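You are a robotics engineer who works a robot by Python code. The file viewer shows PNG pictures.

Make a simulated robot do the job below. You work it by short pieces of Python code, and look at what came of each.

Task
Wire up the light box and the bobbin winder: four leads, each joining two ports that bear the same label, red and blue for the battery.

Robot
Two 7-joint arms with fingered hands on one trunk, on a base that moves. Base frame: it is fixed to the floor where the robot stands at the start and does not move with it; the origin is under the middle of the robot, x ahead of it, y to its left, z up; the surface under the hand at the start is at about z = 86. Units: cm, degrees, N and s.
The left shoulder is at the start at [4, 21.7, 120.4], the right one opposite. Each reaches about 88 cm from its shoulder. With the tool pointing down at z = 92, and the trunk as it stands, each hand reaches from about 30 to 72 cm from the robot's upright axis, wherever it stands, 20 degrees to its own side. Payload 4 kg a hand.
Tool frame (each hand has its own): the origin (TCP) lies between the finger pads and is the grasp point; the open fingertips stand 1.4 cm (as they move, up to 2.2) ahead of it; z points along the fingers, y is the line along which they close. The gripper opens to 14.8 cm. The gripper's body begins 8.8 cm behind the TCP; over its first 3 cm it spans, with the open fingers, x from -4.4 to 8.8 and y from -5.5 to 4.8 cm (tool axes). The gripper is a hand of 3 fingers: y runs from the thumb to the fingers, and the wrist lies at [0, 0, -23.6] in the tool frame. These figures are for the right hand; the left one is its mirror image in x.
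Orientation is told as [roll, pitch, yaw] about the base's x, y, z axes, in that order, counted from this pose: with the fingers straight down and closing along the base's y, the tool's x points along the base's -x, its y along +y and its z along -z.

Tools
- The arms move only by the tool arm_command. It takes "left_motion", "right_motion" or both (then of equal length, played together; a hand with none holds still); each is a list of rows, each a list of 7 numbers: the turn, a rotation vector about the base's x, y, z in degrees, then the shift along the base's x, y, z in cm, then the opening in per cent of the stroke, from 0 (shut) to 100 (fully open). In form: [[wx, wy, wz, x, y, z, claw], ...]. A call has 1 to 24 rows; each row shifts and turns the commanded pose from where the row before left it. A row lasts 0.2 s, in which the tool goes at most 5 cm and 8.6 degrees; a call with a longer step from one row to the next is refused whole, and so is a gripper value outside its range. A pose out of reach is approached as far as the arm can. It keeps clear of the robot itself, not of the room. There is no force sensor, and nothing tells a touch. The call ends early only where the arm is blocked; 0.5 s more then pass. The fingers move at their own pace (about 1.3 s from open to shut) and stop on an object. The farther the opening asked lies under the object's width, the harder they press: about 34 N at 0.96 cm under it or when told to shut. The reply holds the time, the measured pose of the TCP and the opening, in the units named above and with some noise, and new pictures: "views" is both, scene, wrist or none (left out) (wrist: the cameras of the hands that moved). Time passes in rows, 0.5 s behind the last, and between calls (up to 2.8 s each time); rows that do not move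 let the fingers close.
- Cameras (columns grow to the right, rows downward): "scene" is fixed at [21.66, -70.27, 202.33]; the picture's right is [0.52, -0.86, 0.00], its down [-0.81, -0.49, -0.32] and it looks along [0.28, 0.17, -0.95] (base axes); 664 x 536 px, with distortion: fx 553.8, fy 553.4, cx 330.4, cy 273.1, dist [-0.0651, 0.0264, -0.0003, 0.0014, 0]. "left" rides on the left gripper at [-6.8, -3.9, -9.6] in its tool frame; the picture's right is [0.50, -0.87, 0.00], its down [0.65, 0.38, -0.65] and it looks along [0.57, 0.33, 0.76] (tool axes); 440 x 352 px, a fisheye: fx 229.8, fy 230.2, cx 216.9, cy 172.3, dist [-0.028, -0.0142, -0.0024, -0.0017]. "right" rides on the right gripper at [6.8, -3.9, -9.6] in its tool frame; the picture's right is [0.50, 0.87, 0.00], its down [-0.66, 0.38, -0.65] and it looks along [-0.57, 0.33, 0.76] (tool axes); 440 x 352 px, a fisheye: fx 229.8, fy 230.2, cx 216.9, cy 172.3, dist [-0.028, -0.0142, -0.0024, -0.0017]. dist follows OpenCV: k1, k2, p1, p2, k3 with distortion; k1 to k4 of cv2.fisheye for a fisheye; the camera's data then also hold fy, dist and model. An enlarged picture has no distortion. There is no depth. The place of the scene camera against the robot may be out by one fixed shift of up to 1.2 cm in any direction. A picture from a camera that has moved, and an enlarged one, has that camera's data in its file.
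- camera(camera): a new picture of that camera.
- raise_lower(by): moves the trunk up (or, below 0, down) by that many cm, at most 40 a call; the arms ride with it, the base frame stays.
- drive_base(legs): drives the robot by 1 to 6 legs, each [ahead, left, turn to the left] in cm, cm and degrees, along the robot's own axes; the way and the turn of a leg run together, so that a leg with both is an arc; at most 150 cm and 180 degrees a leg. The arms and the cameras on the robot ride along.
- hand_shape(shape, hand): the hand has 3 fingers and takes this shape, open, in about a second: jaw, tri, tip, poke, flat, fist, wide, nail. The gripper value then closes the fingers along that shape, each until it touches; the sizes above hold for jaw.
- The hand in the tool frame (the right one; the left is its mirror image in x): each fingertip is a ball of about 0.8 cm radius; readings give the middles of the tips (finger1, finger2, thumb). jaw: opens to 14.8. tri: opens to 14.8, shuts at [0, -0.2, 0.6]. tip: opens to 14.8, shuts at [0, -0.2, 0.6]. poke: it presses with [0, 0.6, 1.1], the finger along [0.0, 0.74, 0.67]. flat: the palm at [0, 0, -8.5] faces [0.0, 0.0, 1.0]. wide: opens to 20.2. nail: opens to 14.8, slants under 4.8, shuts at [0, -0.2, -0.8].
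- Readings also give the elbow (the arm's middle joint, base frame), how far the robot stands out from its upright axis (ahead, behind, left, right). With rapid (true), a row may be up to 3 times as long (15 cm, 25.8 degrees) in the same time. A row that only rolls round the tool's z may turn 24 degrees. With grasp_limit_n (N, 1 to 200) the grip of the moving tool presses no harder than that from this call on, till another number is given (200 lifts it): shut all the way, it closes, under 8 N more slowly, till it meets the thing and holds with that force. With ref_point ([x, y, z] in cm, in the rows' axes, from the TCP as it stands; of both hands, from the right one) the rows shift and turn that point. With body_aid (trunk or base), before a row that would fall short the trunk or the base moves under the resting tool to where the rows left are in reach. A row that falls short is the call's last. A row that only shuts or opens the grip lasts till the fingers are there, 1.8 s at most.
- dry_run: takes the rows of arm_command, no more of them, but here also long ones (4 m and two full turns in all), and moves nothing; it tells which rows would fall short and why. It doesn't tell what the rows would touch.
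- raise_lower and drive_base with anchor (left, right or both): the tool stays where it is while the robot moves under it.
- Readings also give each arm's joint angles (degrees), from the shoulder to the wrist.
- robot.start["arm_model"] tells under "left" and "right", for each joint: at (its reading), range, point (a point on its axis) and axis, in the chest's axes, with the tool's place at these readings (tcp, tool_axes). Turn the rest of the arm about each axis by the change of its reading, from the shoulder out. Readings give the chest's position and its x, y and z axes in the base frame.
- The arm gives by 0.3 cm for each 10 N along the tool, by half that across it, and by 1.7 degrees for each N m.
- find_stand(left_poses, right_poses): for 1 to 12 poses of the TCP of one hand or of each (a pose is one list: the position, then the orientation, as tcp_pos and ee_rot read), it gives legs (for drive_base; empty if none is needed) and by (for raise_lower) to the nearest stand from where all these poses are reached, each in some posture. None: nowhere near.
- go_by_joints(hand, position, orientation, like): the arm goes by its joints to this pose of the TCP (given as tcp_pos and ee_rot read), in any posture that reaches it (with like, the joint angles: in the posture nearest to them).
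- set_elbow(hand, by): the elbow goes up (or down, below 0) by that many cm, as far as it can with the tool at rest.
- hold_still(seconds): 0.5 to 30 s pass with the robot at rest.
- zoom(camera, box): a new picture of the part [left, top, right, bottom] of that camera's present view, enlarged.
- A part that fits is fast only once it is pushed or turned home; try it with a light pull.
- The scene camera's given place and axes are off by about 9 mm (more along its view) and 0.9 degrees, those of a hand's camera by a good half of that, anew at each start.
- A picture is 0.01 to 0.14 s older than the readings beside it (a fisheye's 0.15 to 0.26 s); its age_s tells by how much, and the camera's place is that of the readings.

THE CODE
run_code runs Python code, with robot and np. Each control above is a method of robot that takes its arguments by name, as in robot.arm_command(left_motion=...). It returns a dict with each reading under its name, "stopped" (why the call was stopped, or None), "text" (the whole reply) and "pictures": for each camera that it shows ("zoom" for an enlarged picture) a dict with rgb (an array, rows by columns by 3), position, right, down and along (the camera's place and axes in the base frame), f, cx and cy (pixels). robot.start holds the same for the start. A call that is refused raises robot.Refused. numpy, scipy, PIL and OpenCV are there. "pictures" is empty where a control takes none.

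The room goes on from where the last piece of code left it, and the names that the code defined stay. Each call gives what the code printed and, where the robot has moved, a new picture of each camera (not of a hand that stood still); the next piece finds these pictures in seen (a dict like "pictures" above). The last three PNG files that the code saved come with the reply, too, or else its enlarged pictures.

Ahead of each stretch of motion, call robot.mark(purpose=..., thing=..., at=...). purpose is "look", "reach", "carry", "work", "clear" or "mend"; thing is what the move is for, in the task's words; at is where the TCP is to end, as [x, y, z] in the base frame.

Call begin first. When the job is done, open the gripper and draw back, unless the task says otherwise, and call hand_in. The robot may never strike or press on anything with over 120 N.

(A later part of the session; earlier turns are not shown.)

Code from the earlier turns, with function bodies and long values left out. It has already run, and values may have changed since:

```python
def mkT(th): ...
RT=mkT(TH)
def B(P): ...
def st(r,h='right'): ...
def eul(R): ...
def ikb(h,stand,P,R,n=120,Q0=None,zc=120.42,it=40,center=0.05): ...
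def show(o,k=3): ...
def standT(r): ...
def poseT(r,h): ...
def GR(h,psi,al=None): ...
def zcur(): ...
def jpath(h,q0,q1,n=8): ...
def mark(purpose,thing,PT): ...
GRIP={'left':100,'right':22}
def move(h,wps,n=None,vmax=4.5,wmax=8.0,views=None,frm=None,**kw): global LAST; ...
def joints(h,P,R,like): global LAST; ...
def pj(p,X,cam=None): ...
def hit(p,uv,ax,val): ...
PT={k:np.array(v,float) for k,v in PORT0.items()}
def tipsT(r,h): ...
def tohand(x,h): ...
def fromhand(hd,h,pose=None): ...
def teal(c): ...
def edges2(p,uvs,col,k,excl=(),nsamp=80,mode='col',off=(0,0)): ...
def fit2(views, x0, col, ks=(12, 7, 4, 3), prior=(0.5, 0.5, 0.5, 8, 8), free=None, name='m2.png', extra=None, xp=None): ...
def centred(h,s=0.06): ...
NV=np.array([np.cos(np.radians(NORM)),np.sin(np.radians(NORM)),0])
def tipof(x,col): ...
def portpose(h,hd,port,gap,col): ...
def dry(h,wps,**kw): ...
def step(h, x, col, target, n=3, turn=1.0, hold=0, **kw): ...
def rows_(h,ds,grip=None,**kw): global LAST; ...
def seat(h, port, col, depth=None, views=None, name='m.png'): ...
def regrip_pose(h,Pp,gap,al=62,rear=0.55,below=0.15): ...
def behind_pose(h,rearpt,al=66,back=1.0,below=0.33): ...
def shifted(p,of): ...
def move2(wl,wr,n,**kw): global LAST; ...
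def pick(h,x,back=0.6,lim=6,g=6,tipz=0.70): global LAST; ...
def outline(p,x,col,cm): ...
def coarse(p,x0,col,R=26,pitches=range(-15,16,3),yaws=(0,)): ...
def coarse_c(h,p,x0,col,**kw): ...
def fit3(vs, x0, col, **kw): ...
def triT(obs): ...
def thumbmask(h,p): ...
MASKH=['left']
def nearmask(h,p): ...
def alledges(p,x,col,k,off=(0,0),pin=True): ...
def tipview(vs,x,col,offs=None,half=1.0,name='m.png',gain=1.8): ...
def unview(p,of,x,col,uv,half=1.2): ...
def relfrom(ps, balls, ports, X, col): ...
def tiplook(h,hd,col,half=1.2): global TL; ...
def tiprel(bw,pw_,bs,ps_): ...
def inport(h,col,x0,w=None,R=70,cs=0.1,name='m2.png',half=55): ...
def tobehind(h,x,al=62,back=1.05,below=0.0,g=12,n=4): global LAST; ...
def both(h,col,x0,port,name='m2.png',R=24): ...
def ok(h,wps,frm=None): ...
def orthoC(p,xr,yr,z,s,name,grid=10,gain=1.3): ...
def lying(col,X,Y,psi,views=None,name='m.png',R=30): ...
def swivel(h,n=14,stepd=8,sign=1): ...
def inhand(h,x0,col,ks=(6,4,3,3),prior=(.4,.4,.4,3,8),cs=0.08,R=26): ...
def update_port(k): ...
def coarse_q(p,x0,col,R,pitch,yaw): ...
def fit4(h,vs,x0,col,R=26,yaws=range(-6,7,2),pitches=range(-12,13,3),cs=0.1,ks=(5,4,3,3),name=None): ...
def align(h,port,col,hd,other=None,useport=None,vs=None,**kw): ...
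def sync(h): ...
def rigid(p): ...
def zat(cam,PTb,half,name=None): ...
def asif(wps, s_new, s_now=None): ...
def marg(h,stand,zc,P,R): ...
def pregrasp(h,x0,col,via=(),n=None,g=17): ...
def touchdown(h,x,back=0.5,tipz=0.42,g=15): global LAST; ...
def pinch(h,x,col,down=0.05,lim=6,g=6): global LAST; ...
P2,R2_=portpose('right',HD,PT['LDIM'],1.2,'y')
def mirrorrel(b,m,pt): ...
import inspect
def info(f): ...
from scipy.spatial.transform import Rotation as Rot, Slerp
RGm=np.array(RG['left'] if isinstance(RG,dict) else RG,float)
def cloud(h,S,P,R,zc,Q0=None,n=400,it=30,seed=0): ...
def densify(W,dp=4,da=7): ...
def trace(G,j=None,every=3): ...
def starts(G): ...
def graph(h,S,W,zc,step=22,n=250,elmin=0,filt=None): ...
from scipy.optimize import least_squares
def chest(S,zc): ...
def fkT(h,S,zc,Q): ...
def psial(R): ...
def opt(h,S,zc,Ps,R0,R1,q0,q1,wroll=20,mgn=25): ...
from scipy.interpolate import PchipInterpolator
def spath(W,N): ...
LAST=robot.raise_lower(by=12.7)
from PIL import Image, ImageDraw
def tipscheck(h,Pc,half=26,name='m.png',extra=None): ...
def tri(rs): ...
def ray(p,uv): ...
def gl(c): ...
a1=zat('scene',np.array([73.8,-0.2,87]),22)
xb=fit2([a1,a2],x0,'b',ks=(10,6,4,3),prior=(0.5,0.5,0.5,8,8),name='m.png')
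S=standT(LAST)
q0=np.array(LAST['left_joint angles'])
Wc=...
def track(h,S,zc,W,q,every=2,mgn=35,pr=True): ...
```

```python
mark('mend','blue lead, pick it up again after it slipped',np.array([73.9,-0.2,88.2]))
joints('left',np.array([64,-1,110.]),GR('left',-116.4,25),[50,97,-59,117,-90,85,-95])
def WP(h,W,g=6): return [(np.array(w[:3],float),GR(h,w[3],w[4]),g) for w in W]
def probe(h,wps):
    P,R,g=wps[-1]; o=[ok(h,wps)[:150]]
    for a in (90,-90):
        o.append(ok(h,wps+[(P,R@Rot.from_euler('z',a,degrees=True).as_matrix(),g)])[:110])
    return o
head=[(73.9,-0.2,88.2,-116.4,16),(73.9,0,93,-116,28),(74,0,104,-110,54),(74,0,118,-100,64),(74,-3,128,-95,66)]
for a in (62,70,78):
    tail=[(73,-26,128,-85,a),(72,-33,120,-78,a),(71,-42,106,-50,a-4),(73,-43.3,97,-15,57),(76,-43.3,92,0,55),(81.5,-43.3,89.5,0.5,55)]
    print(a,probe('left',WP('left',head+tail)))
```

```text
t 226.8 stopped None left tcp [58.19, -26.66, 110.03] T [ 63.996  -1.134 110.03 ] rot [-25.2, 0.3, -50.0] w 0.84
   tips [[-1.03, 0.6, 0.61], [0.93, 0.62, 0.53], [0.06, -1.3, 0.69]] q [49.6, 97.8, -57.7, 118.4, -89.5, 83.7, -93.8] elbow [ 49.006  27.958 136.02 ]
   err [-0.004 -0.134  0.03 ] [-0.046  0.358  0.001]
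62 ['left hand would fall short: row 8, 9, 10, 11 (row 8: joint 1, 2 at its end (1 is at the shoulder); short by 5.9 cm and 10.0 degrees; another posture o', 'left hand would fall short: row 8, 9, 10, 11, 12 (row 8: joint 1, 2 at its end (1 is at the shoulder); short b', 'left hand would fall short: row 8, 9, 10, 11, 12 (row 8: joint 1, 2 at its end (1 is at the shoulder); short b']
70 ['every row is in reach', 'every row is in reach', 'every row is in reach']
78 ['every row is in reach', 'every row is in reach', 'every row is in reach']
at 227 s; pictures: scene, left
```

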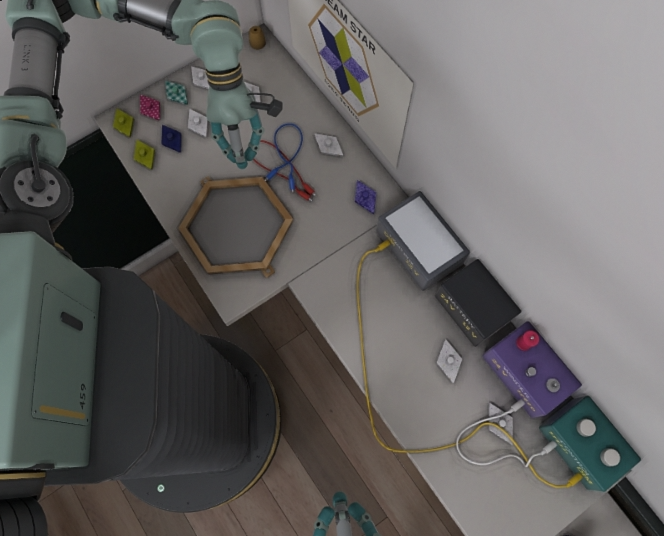

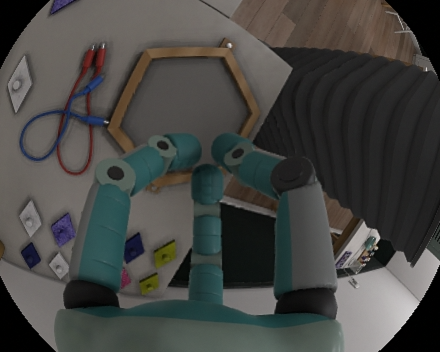

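```python
x0=xb.copy(); x0[:3]=hit(a1,pj(a1,xb[:3])[0],2,87.45); x0[1]+=0.35
def airpose(h,x,ang=35,c=(0,0.19,0.74)):
    R=GR(h,x[3],90+x[4]-ang); return x[:3]-R@np.array(c),R
Pa,Ra=airpose('left',x0); print(x0,Pa)
wps=[(Pa-Ra[:,2]*9+np.array([-1.5,0,0]),Ra,16),(Pa-Ra[:,2]*3.0,Ra,16)]
if dry('left',wps):
    move('left',wps,vmax=3.5)
    a1=zat('scene',x0[:3],22); a2=zat('left',x0[:3],62)
    MASKH[0]=None
    y,_=coarse(a2,x0,'b',R=40,pitches=(-3,0,3),yaws=(-2,0,2))
    x=fit2([a2],y,'b',ks=(6,4,3),prior=(0.5,0.5,0.2,2,2),name='m2.png')
    print('tips-plug',((tipsT(LAST,'left')-x[:3])@mkT(x[3])).round(2).tolist())
    tipscheck('left',x0[:3]+[0,0,1],extra=[x[:3]])
```

```text
[  73.618   -0.363   87.45  -116.433  -37.596] [73.636 -0.327 88.213]
6 every row is in reach
t 228.9 stopped None left tcp [68.02, -28.88, 91.06] T [73.893  0.767 91.06 ] rot [-17.3, -0.3, -50.2] w 2.42
   tips [[-1.64, 1.0, 0.57], [1.66, 0.98, 0.54], [0.0, -1.87, 0.6]] q [39.0, 76.4, -63.4, 88.7, -102.7, 73.6, -102.7] elbow [ 56.122  22.26  125.35 ]
   err [-0.142  0.291 -0.016] [-0.041 -0.315 -0.167]
coarse 214 [  73.743   -0.428   87.387 -118.433  -40.596] -4 -6
plug [  73.734   -0.404   87.386 -118.106  -40.434] sd [0.057 0.034 0.141 0.952 1.082] offs [-0. -0.] [[82, 25, 5]]
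tips-plug [[-1.94, 1.21, 2.84], [-1.84, -2.09, 2.86], [0.86, -0.36, 3.66]]
px per cm X [ 37.804 -23.072] Y [-24.601 -33.308] Z [ -3.615 -21.442]
at 229 s; pictures: scene, left, m2.png, m.png
```

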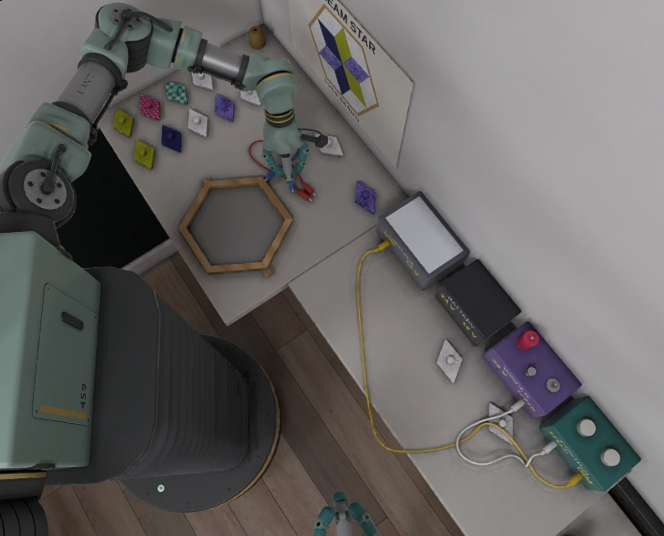

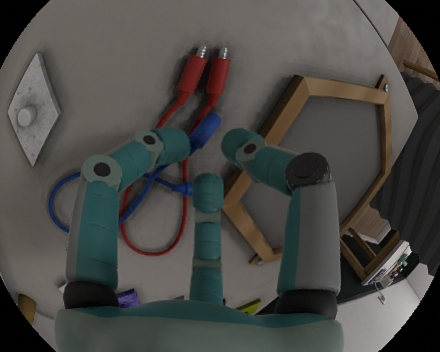

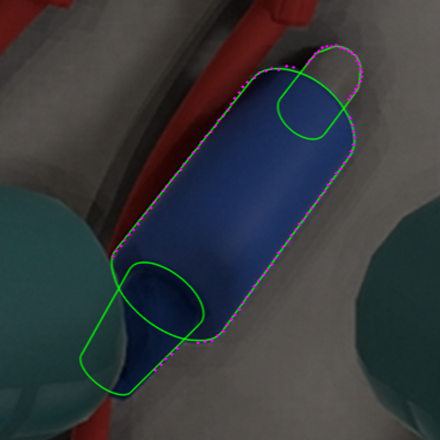

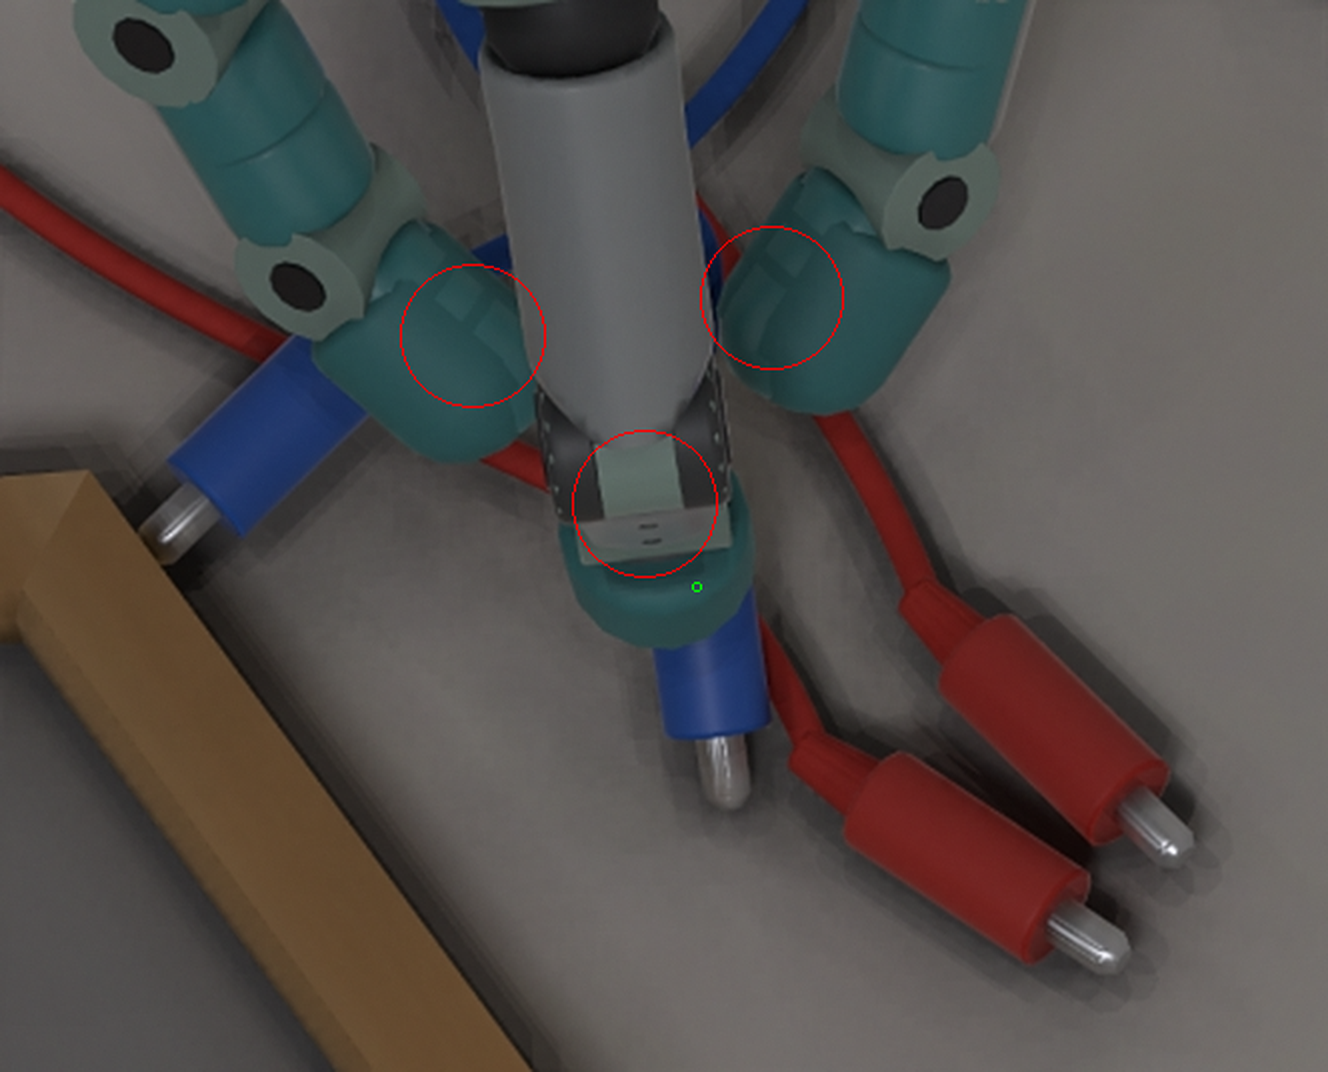

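```python
xg=x.copy(); xg[3]=-117.3; xg[4]=-39
Pa,Ra=airpose('left',xg,ang=34)
print(Pa, poseT(LAST,'left')[0])
move('left',[(Pa-Ra[:,2]*1.2,Ra,16),(Pa,Ra,15)],n=4)
x=inhand('left',xg,'b',prior=(0.4,0.4,0.2,3,3))
```

```text
[73.75  -0.373 88.149] [73.893  0.767 91.06 ]
t 230.0 stopped None left tcp [67.6, -30.05, 88.15] T [73.977 -0.473 88.15 ] rot [-16.7, 0.3, -50.7] w 2.43
   tips [[-1.64, 1.0, 0.57], [1.66, 0.98, 0.54], [0.0, -1.87, 0.6]] q [38.2, 72.6, -64.3, 86.0, -104.8, 72.1, -101.7] elbow [ 56.701  20.811 123.38 ]
   err [ 0.226 -0.1    0.001] [0.404 0.13  0.199]
coarse 220 [  73.799   -0.398   87.357 -117.3    -39.   ] -4 -2
plug [  73.921   -0.497   87.631 -118.716  -40.445] sd [0.037 0.037 0.077 1.084 1.005] offs [0. 0.] [[79, 16, 16]]
tips-plug (fwd,left,up) [[-0.89, 1.65, -0.32], [-0.78, -1.65, -0.27], [1.91, 0.09, 0.48]]
inhand (array([0.036, 0.104, 0.51 ]), array([ 0.018, -0.542,  0.84 ]))
at 230 s; pictures: scene, left, m.png
```

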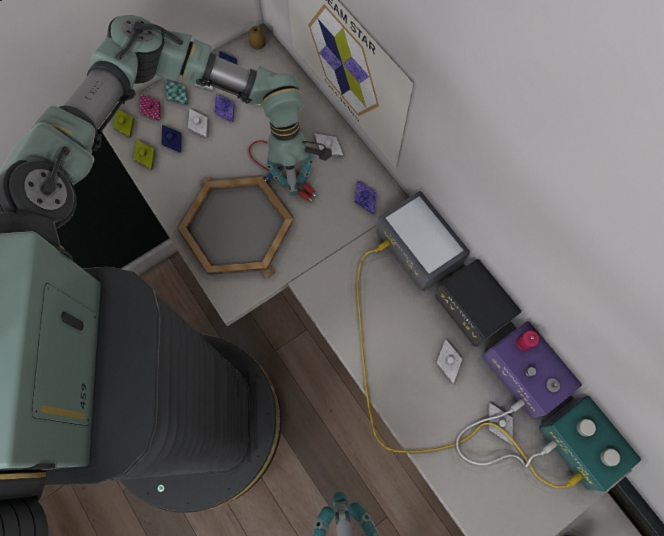

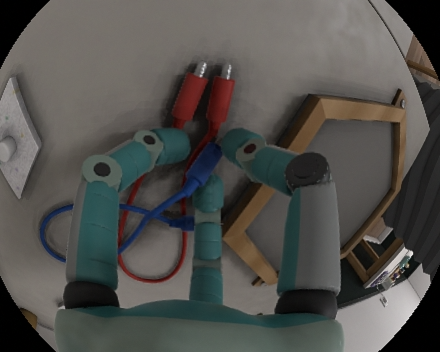

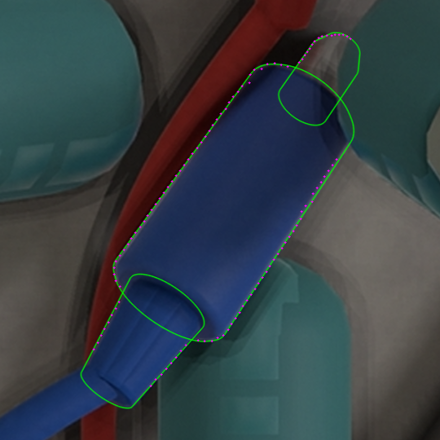

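```python
P0,R0=poseT(LAST,'left')[:2]
dT=R0@np.array([0.036,0.07,-0.31]); print(dT)
rows_('left',[(dT[0]*0.6,dT[1]*0.6,dT[2]*0.6),(dT[0]*0.4,dT[1]*0.4,dT[2]*0.4)])
x=pinch('left',x,'b',down=0.0)
```

```text
[0.04  0.155 0.277]
t 231.2 stopped None left tcp [67.59, -29.92, 88.3] T [73.915 -0.358 88.3  ] rot [-16.7, 0.3, -50.7] w 2.43
   tips [[-1.64, 1.0, 0.57], [1.66, 0.98, 0.54], [0.0, -1.87, 0.6]] q [38.2, 72.8, -64.3, 86.0, -104.6, 72.2, -102.0] elbow [ 56.451  20.658 123.19 ]
   asked [0.04  0.155 0.277] went [-0.06   0.116  0.15 ] turn [0. 0. 0.]
t 232.4 stopped None left tcp [67.6, -29.93, 88.32] T [73.929 -0.363 88.32 ] rot [-16.7, 0.3, -50.7] w 1.78
   tips [[-1.26, 0.59, 0.36], [1.2, 0.63, 0.4], [-0.03, -1.23, 0.39]] q [38.2, 72.8, -64.3, 86.0, -104.6, 72.3, -102.0] elbow [ 56.451  20.658 123.19 ]
coarse 111 [  73.87    -0.684   87.733 -118.716  -43.445] 8 -10
plug [  73.809   -0.64    87.596 -118.821  -42.724] sd [0.041 0.04  0.088 1.082 1.19 ] offs [-0. -0.] [[40, 16, 14]]
tips-plug (fwd,left,up) [[-0.8, 1.21, 0.2], [-0.75, -1.25, 0.17], [0.99, 0.04, 0.7]]
inhand (array([-0.023, -0.081,  0.78 ]), array([ 0.019, -0.508,  0.861]))
at 232 s; pictures: scene, left, m.png
```

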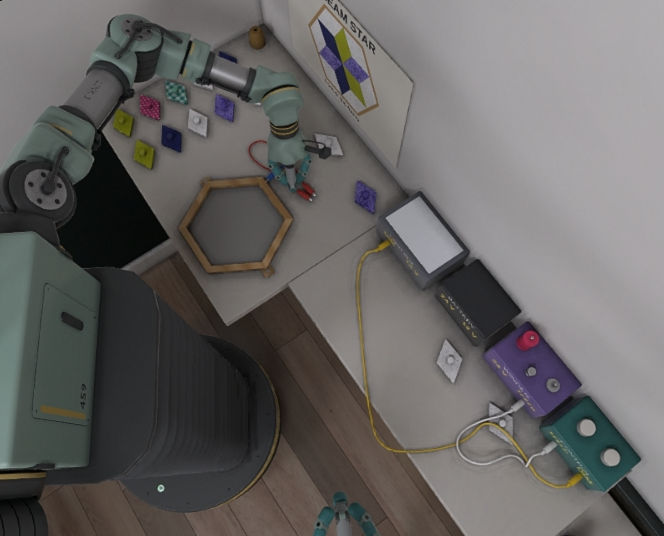

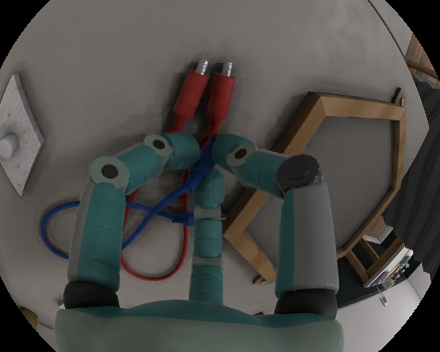

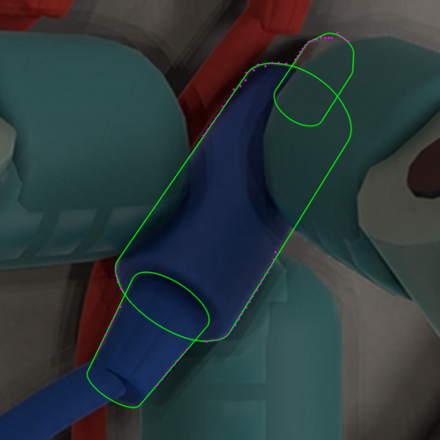

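```python
HD=tohand(x,'left')
RTB=np.array([B(e)-B(np.zeros(3)) for e in np.eye(3)]).T
def yawlean(h,R):
    x_=R[:,0]; x0_=GR(h,0,0)[:,0]
    ps=np.degrees(np.arctan2(x_[1],x_[0])-np.arctan2(x0_[1],x0_[0])); z_=mkT(ps).T@R[:,2]
    return (ps+180)%360-180,np.degrees(np.arctan2(z_[0],-z_[2]))
def timed(h,keys,g,frm=None):
    P,R=poseT(LAST,h)[:2] if frm is None else frm
    ps,al=yawlean(h,R); ps+=360*round((keys[0][4]-ps)/360)
    Kk=np.array([[0,*P,ps,al]]+[list(k) for k in keys],float); n=int(Kk[-1,0])
    t=np.r_[-0.01,Kk[:,0],n+0.01]; Y=np.r_[Kk[:1,1:],Kk[:,1:],Kk[-1:,1:]]
    V_=PchipInterpolator(t,Y)(np.arange(1,n+1)); rows=[]
    for v in V_:
        R1=GR(h,v[3],v[4]); w=Rot.from_matrix(R1@R.T).as_rotvec(degrees=True)
        rows.append([*map(float,RTB@w),*map(float,RTB@(v[:3]-P)),g]); P,R=v[:3],R1
    a=np.array(rows); print('rows',n,'max step',np.linalg.norm(a[:,3:6],axis=1).max().round(2),'max turn',np.linalg.norm(a[:,:3],axis=1).max().round(2))
    return rows
def play(h,rows,**kw):
    global LAST
    LAST=robot.arm_command(**{h+'_motion':rows},**kw); GRIP[h]=rows[-1][6]; st(LAST,h)
def dryr(h,rows): return robot.dry_run(**{h+'_motion':rows})['text'].split('\n')[0][:260]
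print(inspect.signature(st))
mark('carry','blue lead, first plug to the battery 24 V port',PT['B24']-NV*3)
r1_=timed('left',[(3,73.9,-0.2,91.5,-117,26),(9,74,0,101,-112,56)],6); print(dryr('left',r1_))
```

```text
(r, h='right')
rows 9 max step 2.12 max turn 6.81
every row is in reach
at 232 s; pictures: scene
```

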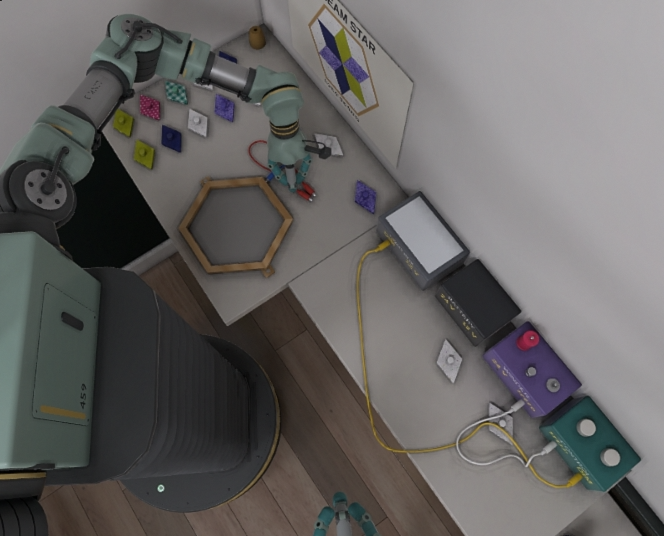

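```python
play('left',r1_)
x=inhand('left',fromhand(HD,'left'),'b')
z=zat('scene',np.array([74,3,92]),70); Image.fromarray(z['rgb']).save('s.png')
keys=[(4,72.5,-1.5,115,-106,70),(8,70,-5,127,-102,74),(10,69,-9,128.5,-101,75),(16,67.5,-25,128,-99,75),(19,67.5,-31,122,-94,75),(24,68.5,-41,107,-66,72)]
r2_=timed('left',keys,6); print(dryr('left',r2_))
print(probe('left',WP('left',[k[1:] for k in keys]+[(71,-44,99,-30,64),(75,-43.3,93,0,59),(81.5,-43.3,89.5,0.5,59)])))
```

```text
t 234.8 stopped None left tcp [68.04, -29.62, 101.09] T [ 74.208   0.097 101.09 ] rot [-56.5, -0.2, -45.5] w 1.62
   tips [[-1.03, 0.63, 0.36], [1.08, 0.67, 0.33], [0.01, -1.18, 0.43]] q [34.7, 76.6, -55.5, 64.7, -65.5, 99.2, -143.2] elbow [ 55.44   22.672 125.12 ]
coarse 104 [  74.004   -0.578  100.706 -112.951   -8.944] -2 -2
plug [  73.854   -0.661  100.51  -112.889  -11.461] sd [0.065 0.031 0.079 0.707 0.998] offs [-0.  0.] [[25, 17, 11]]
tips-plug (fwd,left,up) [[-0.9, 1.06, -0.14], [-0.91, -1.05, -0.16], [0.17, 0.04, 1.33]]
inhand (array([0.047, 0.023, 1.016]), array([ 0.018, -0.375,  0.927]))
rows 24 max step 4.72 max turn 7.75
every row is in reach
['every row is in reach', 'every row is in reach', 'every row is in reach']
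at 235 s; pictures: scene, left, m.png, s.png
```

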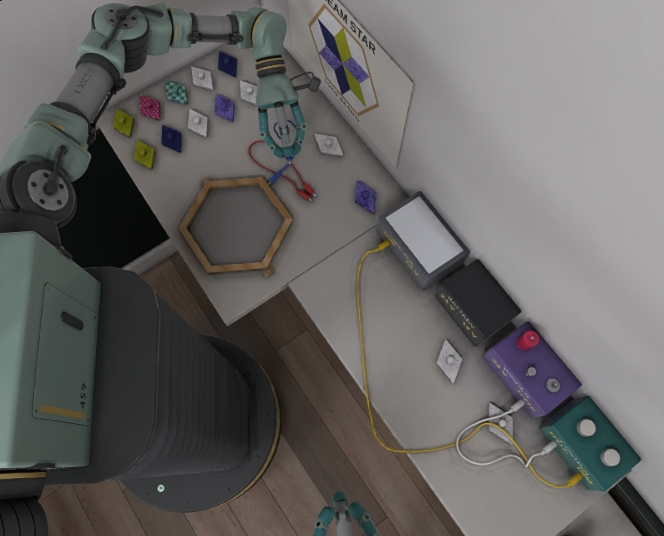

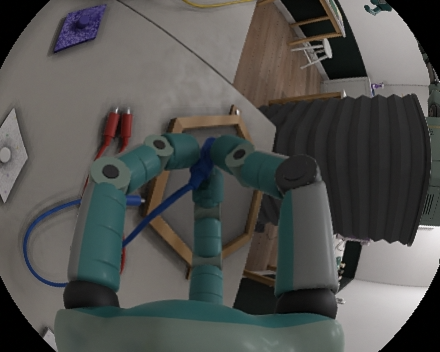

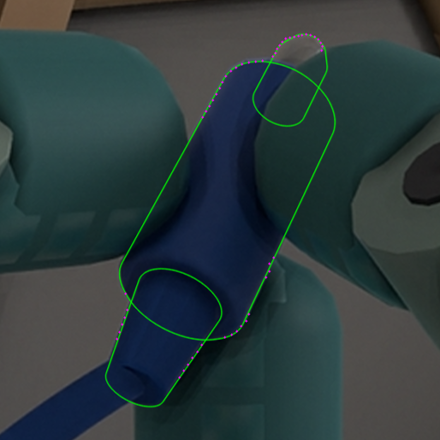

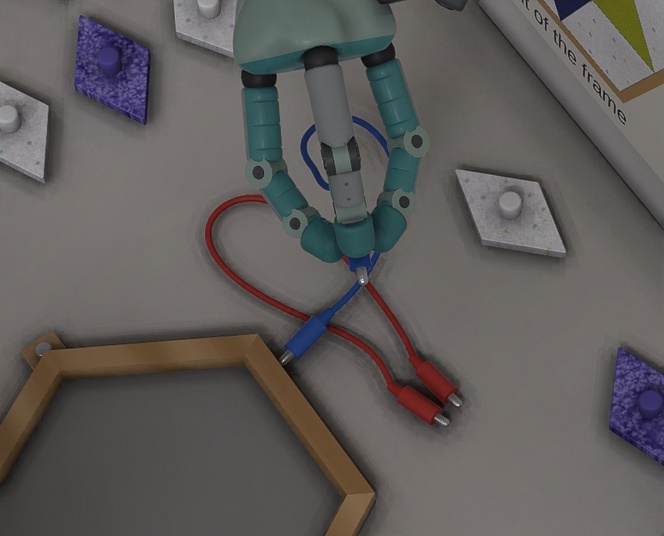

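```python
HD=tohand(x,'left')
play('left',r2_)
if LAST['stopped'] is None:
    r3_=timed('left',[(5,71,-44,99.5,-32,70),(11,75,-43.3,93.5,0,67)],6); t_=dryr('left',r3_); print(t_)
    if t_.startswith('every'): play('left',r3_)
x=inhand('left',fromhand(HD,'left'),'b')
z=zat('scene',np.array([70,-30,88]),110); Image.fromarray(z['rgb']).save('s.png')
```

```text
t 241.0 stopped None left tcp [46.34, -64.64, 106.63] T [ 68.343 -40.682 106.63 ] rot [-71.4, 0.2, 0.1] w 1.62
   tips [[-1.03, 0.63, 0.36], [1.08, 0.67, 0.33], [0.01, -1.18, 0.43]] q [12.0, 13.9, -11.5, 121.8, -163.6, 69.3, -31.1] elbow [44.18  -2.011 98.86 ]
rows 11 max step 2.17 max turn 9.0
left hand would fall short: row 1, 2, 3, 4, 5, 6, 7, 8, 9, 10, 11 (row 1: joint 5 at its end (1 is at the shoulder); short by 0.7 cm and 3.0 degrees; another posture of the arm reaches the last pose; with body_aid the robot looks for a place from which the row
coarse 122 [ 68.671 -41.592 106.31  -67.299   0.443] 2 0
plug [ 68.7   -41.507 106.336 -66.263   0.233] sd [0.027 0.086 0.069 0.717 0.87 ] offs [-0. -0.] [[23, 18, 6]]
tips-plug (fwd,left,up) [[-0.76, 1.03, -0.42], [-0.8, -1.08, -0.44], [-0.12, -0.0, 1.28]]
inhand (array([ 0.004, -0.008,  0.947]), array([-0.001, -0.323,  0.946]))
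at 241 s; pictures: scene, left, m.png, s.png
```

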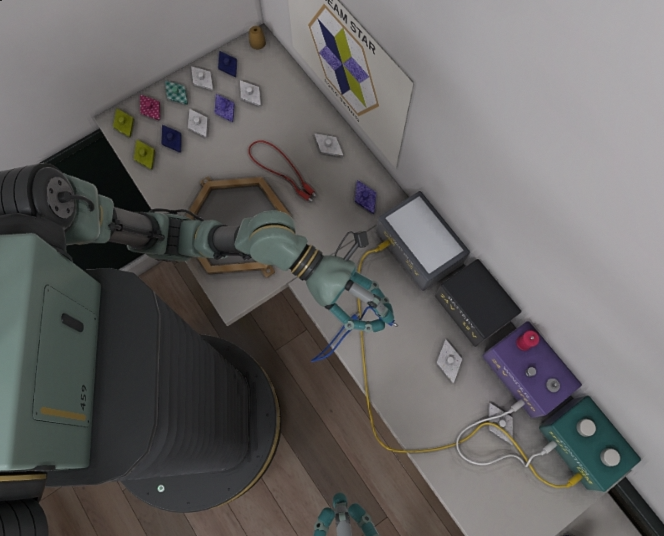

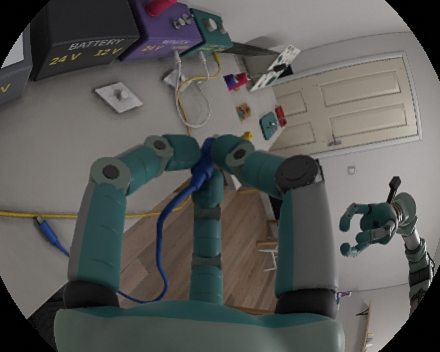

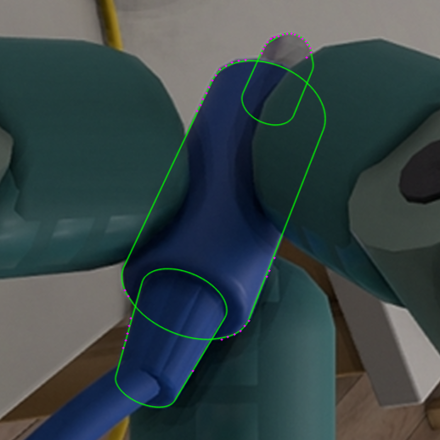

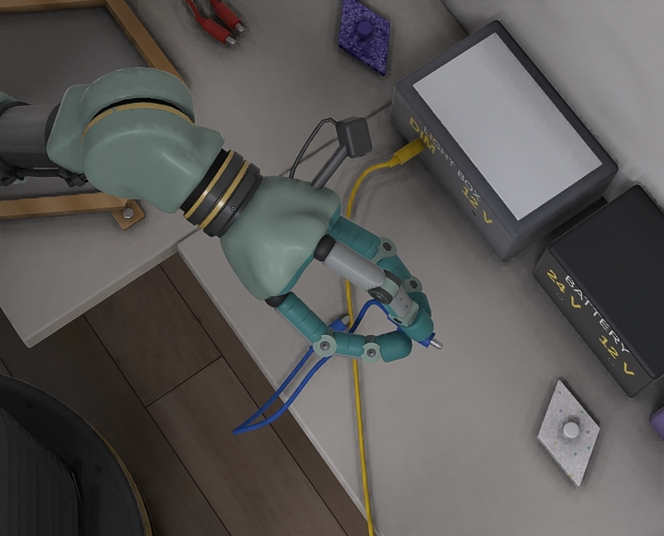

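```python
HD=tohand(x,'left')
P0,R0=poseT(LAST,'left')[:2]; S=standT(LAST); print(zcur(),P0,yawlean('left',R0))
Q,mg,el=cloud('left',S,P0,R0,zcur(),n=1500)
o=np.argsort(el[:,2])
for sg in (1,-1):
    last=-99
    for j in o:
        if Q[j,5]*sg>0 and el[j,2]-last>3 and el[j,1]>-6 and Q[j,0]>0: print(np.round(Q[j]).astype(int).tolist(),int(mg[j]),np.round(el[j]).astype(int).tolist()); last=el[j,2]
    print()
for al in (65,71):
    print(show(ikb('left',S,np.array([81.5,-43.3,89.4]),GR('left',0.5,al),zc=zcur()),4)); print(show(ikb('left',S,np.array([81.5,-43.3,89.4]),GR('left',0.5,al),zc=120.4),4))
z=zat('scene',np.array([66,-35,87]),60); z2=zat('left',np.array([66,-35,86.5]),50)
orthoC(z2,(55,80),(-48,-22),86.4,30,'o2.png',grid=5)
```

```text
132.98 [ 68.343 -40.682 106.63 ] (np.float64(-66.3), np.float64(71.40010552241036))
[11, 7, -4, 121, -164, 76, -43] 0 [42, -6, 98]
[15, 24, -21, 121, -163, 60, -16] 0 [48, 2, 101]
[53, 49, -81, 121, 164, 43, 61] 0 [62, 7, 118]
[64, 50, -95, 121, 156, 44, 75] 8 [64, 6, 121]
[74, 48, -109, 121, 147, 47, 87] 16 [65, 5, 125]
[84, 45, -122, 121, 140, 52, 98] 23 [67, 3, 128]
[91, 41, -133, 121, 134, 57, 107] 13 [67, 0, 132]
[99, 34, -147, 121, 127, 65, 118] 0 [67, -4, 135]

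[13, 16, -13, 121, 55, -68, -172] 0 [45, -2, 99]
[17, 27, -25, 121, 47, -57, -159] 12 [49, 3, 102]
[22, 35, -36, 121, 39, -51, -148] 23 [53, 5, 105]
[29, 41, -46, 121, 31, -47, -135] 23 [56, 7, 108]
[36, 45, -57, 121, 23, -44, -123] 23 [58, 8, 112]
[44, 48, -69, 121, 14, -43, -110] 23 [60, 8, 115]
[53, 49, -81, 121, 6, -43, -97] 23 [62, 7, 118]
[63, 50, -94, 121, -1, -44, -84] 23 [64, 6, 121]
[72, 49, -106, 121, -7, -47, -71] 23 [65, 5, 124]
[81, 46, -119, 121, -12, -50, -59] 23 [66, 3, 127]
[90, 42, -131, 121, -15, -56, -45] 15 [67, 1, 131]
[96, 37, -142, 121, -17, -62, -33] 5 [67, -2, 134]

[(29, [52, 6, -88, 57, 20, -95, -43], [56, -18, 111]), (24, [37, 1, -52, 57, 119, 85, 64], [50, -18, 105]), (19, [33, -4, -38, 57, -26, -77, -76], [47, -19, 104])]
[(36, [63, 13, -87, 80, 40, -117, -40], [62, -16, 104]), (29, [43, 6, -52, 80, 119, 108, 40], [54, -16, 95]), (20, [35, -3, -34, 80, -12, -96, -90], [49, -19, 92]), (1, [94, -2, -144, 80, -163, 92, 114], [61, -25, 121])]
[(27, [50, 4, -89, 53, 12, -95, -40], [55, -19, 110]), (24, [39, 1, -60, 53, 116, 86, 73], [51, -18, 106]), (17, [32, -6, -37, 53, -37, -74, -70], [46, -20, 104]), (6, [27, -17, -7, 53, 82, 55, 68], [41, -23, 104])]
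[(35, [62, 12, -89, 78, 34, -118, -38], [61, -16, 103]), (32, [60, 12, -86, 78, 132, 117, 61], [60, -16, 102]), (22, [35, -1, -39, 78, -16, -94, -84], [49, -18, 92]), (18, [32, -5, -31, 78, 104, 87, 38], [47, -19, 91])]
at 241 s; pictures: o2.png
```

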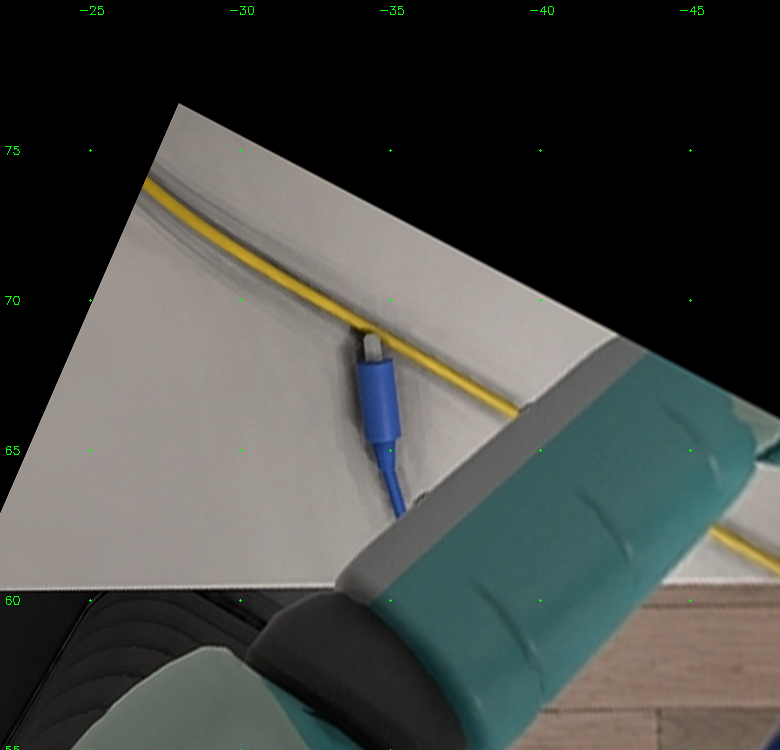

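```python
q0=np.array(LAST['left_joint angles'])
print(PT['B24'])
for Pt in ((77,-43.3,92.5),(74,-43.3,95)):
    Q,mg,el=cloud('left',S,Pt,GR('left',0.5,70),zcur(),n=1200)
    k=np.where((Q[:,5]<0)&(Q[:,4]<80)&(Q[:,2]<0))[0]; j=k[mg[k].argmax()]; qt=Q[j]; print(Pt,np.round(qt),mg[j])
    p,r,pts=fkT('left',S,zcur(),np.linspace(q0,qt,11))
    for i in range(11): print(np.round(p[i]).astype(int).tolist(),np.round(psial(r[i])).astype(int).tolist(),'elbow',np.round(pts[i,3]).astype(int).tolist(),'wrist',np.round(pts[i,5]).astype(int).tolist(),'to b2',round(np.linalg.norm(p[i]-3*r[i][:,2]-np.array([64.5,-34.8,86.5]))))
print(poseT(LAST,'right')[0])
```

```text
[ 84.333 -43.329  89.103]
(77, -43.3, 92.5) [  51.    7.  -90.   70.   24. -113.  -34.] 30.27623633042441
[68, -41, 107] [-66, 72, 0] elbow [44, -2, 99] wrist [59, -20, 114] to b2 22
[64, -47, 112] [-78, 86, 4] elbow [45, -4, 99] wrist [59, -24, 114] to b2 27
[61, -52, 116] [-84, 99, 9] elbow [47, -6, 100] wrist [58, -28, 113] to b2 33
[60, -54, 119] [-83, 109, 17] elbow [48, -8, 101] wrist [57, -32, 112] to b2 36
[61, -56, 120] [-76, 114, 27] elbow [50, -9, 102] wrist [56, -35, 110] to b2 38
[64, -58, 118] [-66, 112, 37] elbow [51, -11, 103] wrist [55, -38, 109] to b2 37
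[67, -59, 113] [-55, 103, 46] elbow [52, -12, 104] wrist [54, -40, 107] to b2 34
[70, -58, 106] [-44, 91, 46] elbow [53, -14, 106] wrist [53, -42, 106] to b2 29
[73, -55, 99] [-32, 79, 37] elbow [54, -15, 107] wrist [53, -43, 104] to b2 24
[75, -50, 95] [-17, 71, 20] elbow [55, -16, 109] wrist [54, -43, 102] to b2 18
[77, -43, 93] [0, 70, 0] elbow [56, -17, 110] wrist [55, -43, 101] to b2 15
(74, -43.3, 95) [  52.    8.  -90.   79.   31. -125.  -29.] 31.019586154766827
[68, -41, 107] [-66, 72, 0] elbow [44, -2, 99] wrist [59, -20, 114] to b2 22
[63, -47, 113] [-78, 88, 3] elbow [46, -4, 99] wrist [58, -24, 114] to b2 28
[60, -51, 118] [-84, 102, 9] elbow [47, -6, 100] wrist [58, -28, 113] to b2 34
[59, -53, 122] [-82, 114, 17] elbow [48, -8, 101] wrist [57, -32, 113] to b2 38
[61, -55, 123] [-74, 119, 28] elbow [50, -9, 102] wrist [55, -35, 112] to b2 40
[64, -56, 121] [-62, 116, 41] elbow [51, -11, 103] wrist [54, -38, 111] to b2 38
[67, -57, 116] [-51, 106, 50] elbow [52, -12, 104] wrist [53, -40, 110] to b2 35
[70, -57, 109] [-41, 92, 52] elbow [54, -14, 106] wrist [52, -41, 108] to b2 30
[71, -54, 102] [-29, 79, 41] elbow [55, -15, 107] wrist [51, -42, 106] to b2 24
[73, -49, 97] [-15, 71, 22] elbow [56, -16, 109] wrist [51, -43, 105] to b2 19
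[74, -43, 95] [0, 70, 0] elbow [57, -17, 110] wrist [52, -43, 103] to b2 14
[ 44.39  -62.364 113.63 ]
at 241 s; pictures: none, as the robot has not moved
```

```python
res_=[]
for Pt,ps,al in (((70,-42,104),-60,70),((72,-43,101),-45,70),((73,-43,98),-45,65),((74,-43,97),-30,68),((76,-43.3,94),-15,68),((77,-43.3,92.5),0.5,70)):
    Q,mg,el=cloud('left',S,Pt,GR('left',ps,al),zcur(),n=600)
    best=[]
    for j in np.where((Q[:,5]<0)&(mg>12)&(Q[:,4]<90)&(Q[:,2]<0))[0]:
        p,r,pts=fkT('left',S,zcur(),np.linspace(q0,Q[j],15))
        d=np.linalg.norm(p-3*r[:,:,2]-np.array([64.5,-34.8,86.5]),axis=1).max(); roll=np.degrees(np.arcsin(np.abs(r[:,2,0]).max()))
        best.append((d+0.1*roll,d,roll,p[:,2].max(),p[:,1].min(),p[:,0].max(),mg[j],Q[j]))
    best.sort(key=lambda a:a[0]); b=best[0]
    print(Pt,ps,'dist %.0f roll %.0f zmax %.0f ymin %.0f xmax %.0f m %.0f'%b[1:7],np.round(b[7]).astype(int).tolist()); res_.append((Pt,ps,al,b[7]))
```

```text
(70, -42, 104) -60 dist 38 roll 11 zmax 125 ymin -45 xmax 71 m 28 [29, 37, -50, 116, 21, -51, -126]
(72, -43, 101) -45 dist 37 roll 10 zmax 124 ymin -45 xmax 74 m 33 [18, 18, -34, 111, 9, -60, -131]
(73, -43, 98) -45 dist 36 roll 9 zmax 123 ymin -45 xmax 76 m 37 [18, 17, -32, 106, 14, -61, -135]
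(74, -43, 97) -30 dist 34 roll 9 zmax 122 ymin -45 xmax 77 m 21 [11, -2, -20, 101, -9, -58, -139]
(76, -43.3, 94) -15 dist 32 roll 10 zmax 118 ymin -47 xmax 79 m 13 [14, -10, -19, 87, -33, -58, -118]
(77, -43.3, 92.5) 0.5 dist 31 roll 18 zmax 116 ymin -49 xmax 80 m 12 [23, -11, -27, 70, -42, -76, -85]
at 241 s; pictures: none, as the robot has not moved
```

```python
Q,mg,el=cloud('left',S,(77,-43.3,92.5),GR('left',0.5,70),zcur(),n=1200)
k=np.where((Q[:,5]<0)&(Q[:,4]<80)&(Q[:,2]<0))[0]; qt=Q[k[mg[k].argmax()]]
def res(v):
    p,r,pts=fkT('left',S,zcur(),np.r_[np.linspace(q0,v,8),np.linspace(v,qt,10)[1:]])
    m=np.minimum(v-RGm[:,0],RGm[:,1]-v)
    dr=np.degrees(Rot.from_matrix(r[1:]@r[:-1].transpose(0,2,1)).as_rotvec())
    return np.r_[np.diff(p,axis=0).ravel(),0.15*dr.ravel(),3*r[:,2,0],np.maximum(0,20-m),2*np.maximum(0,92-p[:,2]),2*np.maximum(0,p[:,0]-78),0.01*(v-q0),0.01*(v-qt)]
s=least_squares(res,np.array([76,45,-85,115,-100,20,-10.])); qm=s.x; print(np.round(qm),np.round(qt))
p,r,pts=fkT('left',S,zcur(),np.r_[np.linspace(q0,qm,6),np.linspace(qm,qt,8)[1:]])
for i in range(len(p)): print(np.round(p[i]).astype(int).tolist(),np.round(psial(r[i])).astype(int).tolist(),'elbow',np.round(pts[i,3]).astype(int).tolist(),'wrist',np.round(pts[i,5]).astype(int).tolist(),'to b2',round(np.linalg.norm(p[i]-3*r[i][:,2]-np.array([64.5,-34.8,86.5]))))
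```

```text
[  11.   20.  -41.   85. -114.  -37.  -36.] [  51.    7.  -90.   70.   24. -113.  -34.]
[68, -41, 107] [-66, 72, 0] elbow [44, -2, 99] wrist [59, -20, 114] to b2 22
[68, -44, 107] [-68, 81, -3] elbow [44, -2, 99] wrist [59, -22, 111] to b2 22
[68, -46, 106] [-68, 89, -5] elbow [44, -1, 99] wrist [59, -24, 106] to b2 21
[69, -46, 105] [-64, 97, -6] elbow [44, -1, 99] wrist [58, -25, 102] to b2 20
[70, -44, 103] [-57, 103, -7] elbow [44, 0, 99] wrist [57, -25, 97] to b2 17
[71, -41, 100] [-49, 108, -9] elbow [44, 0, 99] wrist [56, -24, 93] to b2 14
[72, -43, 102] [-41, 110, 4] elbow [46, -3, 100] wrist [56, -28, 94] to b2 16
[74, -44, 101] [-33, 106, 14] elbow [48, -5, 101] wrist [55, -32, 95] to b2 18
[76, -45, 100] [-27, 100, 21] elbow [50, -8, 102] wrist [55, -35, 96] to b2 18
[77, -46, 98] [-21, 91, 22] elbow [52, -11, 104] wrist [55, -38, 97] to b2 18
[77, -46, 95] [-15, 83, 19] elbow [54, -13, 106] wrist [54, -40, 98] to b2 17
[77, -45, 93] [-8, 75, 11] elbow [55, -15, 108] wrist [54, -42, 99] to b2 16
[77, -43, 93] [0, 70, 0] elbow [56, -17, 110] wrist [55, -43, 101] to b2 15
at 241 s; pictures: none, as the robot has not moved
```

```python
def res(v):
    p,r,pts=fkT('left',S,zcur(),np.r_[np.linspace(q0,v,8),np.linspace(v,qt,10)[1:]])
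    m=np.minimum(v-RGm[:,0],RGm[:,1]-v)
    dr=np.degrees(Rot.from_matrix(r[1:]@r[:-1].transpose(0,2,1)).as_rotvec())
    return np.r_[np.diff(p,axis=0).ravel(),0.15*dr.ravel(),3*r[:,2,0],np.maximum(0,20-m),2*np.maximum(0,92-p[:,2]),2*np.maximum(0,p[:,0]-78),2*np.maximum(0,100-pts[:,5,2]),0.01*(v-q0),0.01*(v-qt)]
s=least_squares(res,qm); qm=s.x; print(np.round(qm),np.round(qt))
p,r,pts=fkT('left',S,zcur(),np.r_[np.linspace(q0,qm,6),np.linspace(qm,qt,8)[1:]])
for i in range(len(p)): print(np.round(p[i]).astype(int).tolist(),np.round(psial(r[i])).astype(int).tolist(),'elbow',np.round(pts[i,3]).astype(int).tolist(),'wrist',np.round(pts[i,5]).astype(int).tolist(),'to b2',round(np.linalg.norm(p[i]-3*r[i][:,2]-np.array([64.5,-34.8,86.5]))))
Pm,Rm=p[5],r[5]
```

```text
[  17.   27.  -38.   95. -104.  -10.  -49.] [  51.    7.  -90.   70.   24. -113.  -34.]
[68, -41, 107] [-66, 72, 0] elbow [44, -2, 99] wrist [59, -20, 114] to b2 22
[67, -43, 107] [-71, 79, -4] elbow [45, -1, 99] wrist [60, -22, 112] to b2 22
[67, -45, 108] [-73, 85, -6] elbow [46, 0, 100] wrist [60, -23, 109] to b2 23
[68, -46, 107] [-72, 91, -8] elbow [47, 1, 101] wrist [61, -23, 107] to b2 22
[70, -45, 106] [-68, 96, -8] elbow [48, 2, 101] wrist [61, -23, 104] to b2 21
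[73, -42, 104] [-61, 98, -9] elbow [49, 3, 102] wrist [62, -22, 100] to b2 19
[74, -45, 105] [-54, 102, 5] elbow [50, 0, 102] wrist [61, -26, 100] to b2 21
[76, -46, 104] [-45, 101, 16] elbow [52, -3, 103] wrist [59, -30, 100] to b2 22
[77, -48, 102] [-37, 95, 24] elbow [53, -6, 104] wrist [58, -33, 100] to b2 21
[78, -48, 99] [-29, 87, 26] elbow [54, -9, 105] wrist [57, -37, 100] to b2 20
[78, -47, 95] [-20, 78, 22] elbow [55, -12, 106] wrist [56, -39, 100] to b2 18
[77, -46, 93] [-10, 72, 12] elbow [56, -15, 108] wrist [55, -42, 100] to b2 16
[77, -43, 93] [0, 70, 0] elbow [56, -17, 110] wrist [55, -43, 101] to b2 15
at 241 s; pictures: none, as the robot has not moved
```

```python
joints('left',Pm,Rm,qm)
print(LAST['stopped'])
if abs(LAST['left_joint angles'][4]-qm[4])<40:
    joints('left',np.array([77,-43.3,92.5]),GR('left',0.5,70),qt)
x=inhand('left',fromhand(HD,'left'),'b')
HD=tohand(x,'left')
update_port('B24'); print(PT['B24'])
P2,R2_=portpose('left',HD,PT['B24'],1.2,'b'); print(P2,yawlean('left',R2_))
```

```text
Traceback (most recent call last):
  File "code154", line 1, in <module>
    joints('left',Pm,Rm,qm)
    ~~~~~~^^^^^^^^^^^^^^^^^
  File "code20", line 19, in joints
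    LAST=robot.go_by_joints(hand=h,position=[float(v) for v in B(P)],orientation=[float(v) for v in eul(RT@R)],like=[float(v) for v in like]); st(LAST,h)
Refused: it found no way there; nothing moved
at 241 s; pictures: scene
```

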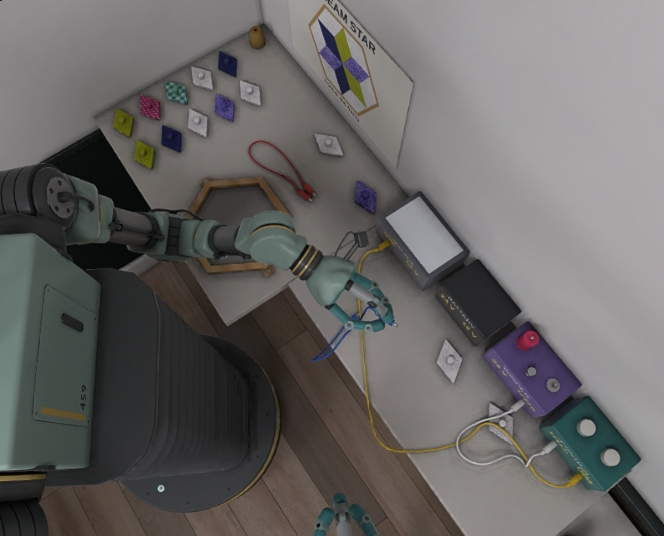

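```python
print(eul(RT@Rm),B(Pm),LAST['left_ee_rot'],LAST['left_joint angles'])
wj=[(p[i],r[i],6) for i in range(1,len(p))]
print(ok('left',wj[:5]))
print(probe('left',wj))
for W_ in ([(71,-43,105,-80,85),(74,-44,103,-65,100),(77,-45,99,-30,90),(77,-43.3,92.5,0.5,70)],
           [(73,-42,104,-80,80),(75,-42,102,-70,95),(77,-44,99,-40,90),(77,-43.3,92.5,0.5,70)],
           [(73,-42,104,-68,98),(77,-44,99,-40,90),(77,-43.3,92.5,0.5,70)],
           [(73,-42,107,-70,105),(77,-44,101,-35,98),(77,-43.3,92.5,0.5,70)]):
    print(probe('left',WP('left',W_)))
```

```text
[-98.512  -8.786   6.965] [ 49.905 -68.13  103.87 ] [-71.4, 0.2, 0.1] [12.0, 13.9, -11.5, 121.8, -163.6, 69.3, -31.1]
every row is in reach
["left hand would fall short: row 9 (row 9: the arm would meet the robot's body; short by 0.7 cm and 3.0 degrees; another posture of the arm reaches the", "left hand would fall short: row 9 (row 9: the arm would meet the robot's body; short by 0.7 cm and 3.0 degrees", "left hand would fall short: row 9 (row 9: the arm would meet the robot's body; short by 0.7 cm and 3.0 degrees"]
["left hand would fall short: row 3, 4 (row 3: the arm would meet the robot's body; short by 2.9 cm and 21.0 degrees; another posture of the arm reaches", "left hand would fall short: row 3, 4, 5 (row 3: the arm would meet the robot's body; short by 2.9 cm and 21.0 ", "left hand would fall short: row 3, 4, 5 (row 3: the arm would meet the robot's body; short by 2.9 cm and 21.0 "]
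["left hand would fall short: row 3, 4 (row 3: the arm would meet the robot's body; short by 1.3 cm and 10.0 degrees; another posture of the arm reaches", "left hand would fall short: row 3, 4, 5 (row 3: the arm would meet the robot's body; short by 1.3 cm and 10.0 ", "left hand would fall short: row 3, 4, 5 (row 3: the arm would meet the robot's body; short by 1.3 cm and 10.0 "]
["left hand would fall short: row 2, 3 (row 2: the arm would meet the robot's body; short by 1.6 cm and 7.0 degrees; another posture of the arm reaches ", "left hand would fall short: row 2, 3, 4 (row 2: the arm would meet the robot's body; short by 1.6 cm and 7.0 d", "left hand would fall short: row 2, 3, 4 (row 2: the arm would meet the robot's body; short by 1.6 cm and 7.0 d"]
["left hand would fall short: row 2, 3 (row 2: the arm would meet the robot's body; short by 2.1 cm and 10.0 degrees; another posture of the arm reaches", "left hand would fall short: row 2, 3 (row 2: the arm would meet the robot's body; short by 2.1 cm and 10.0 deg", "left hand would fall short: row 2, 3 (row 2: the arm would meet the robot's body; short by 2.1 cm and 10.0 deg"]
at 241 s; pictures: scene
```

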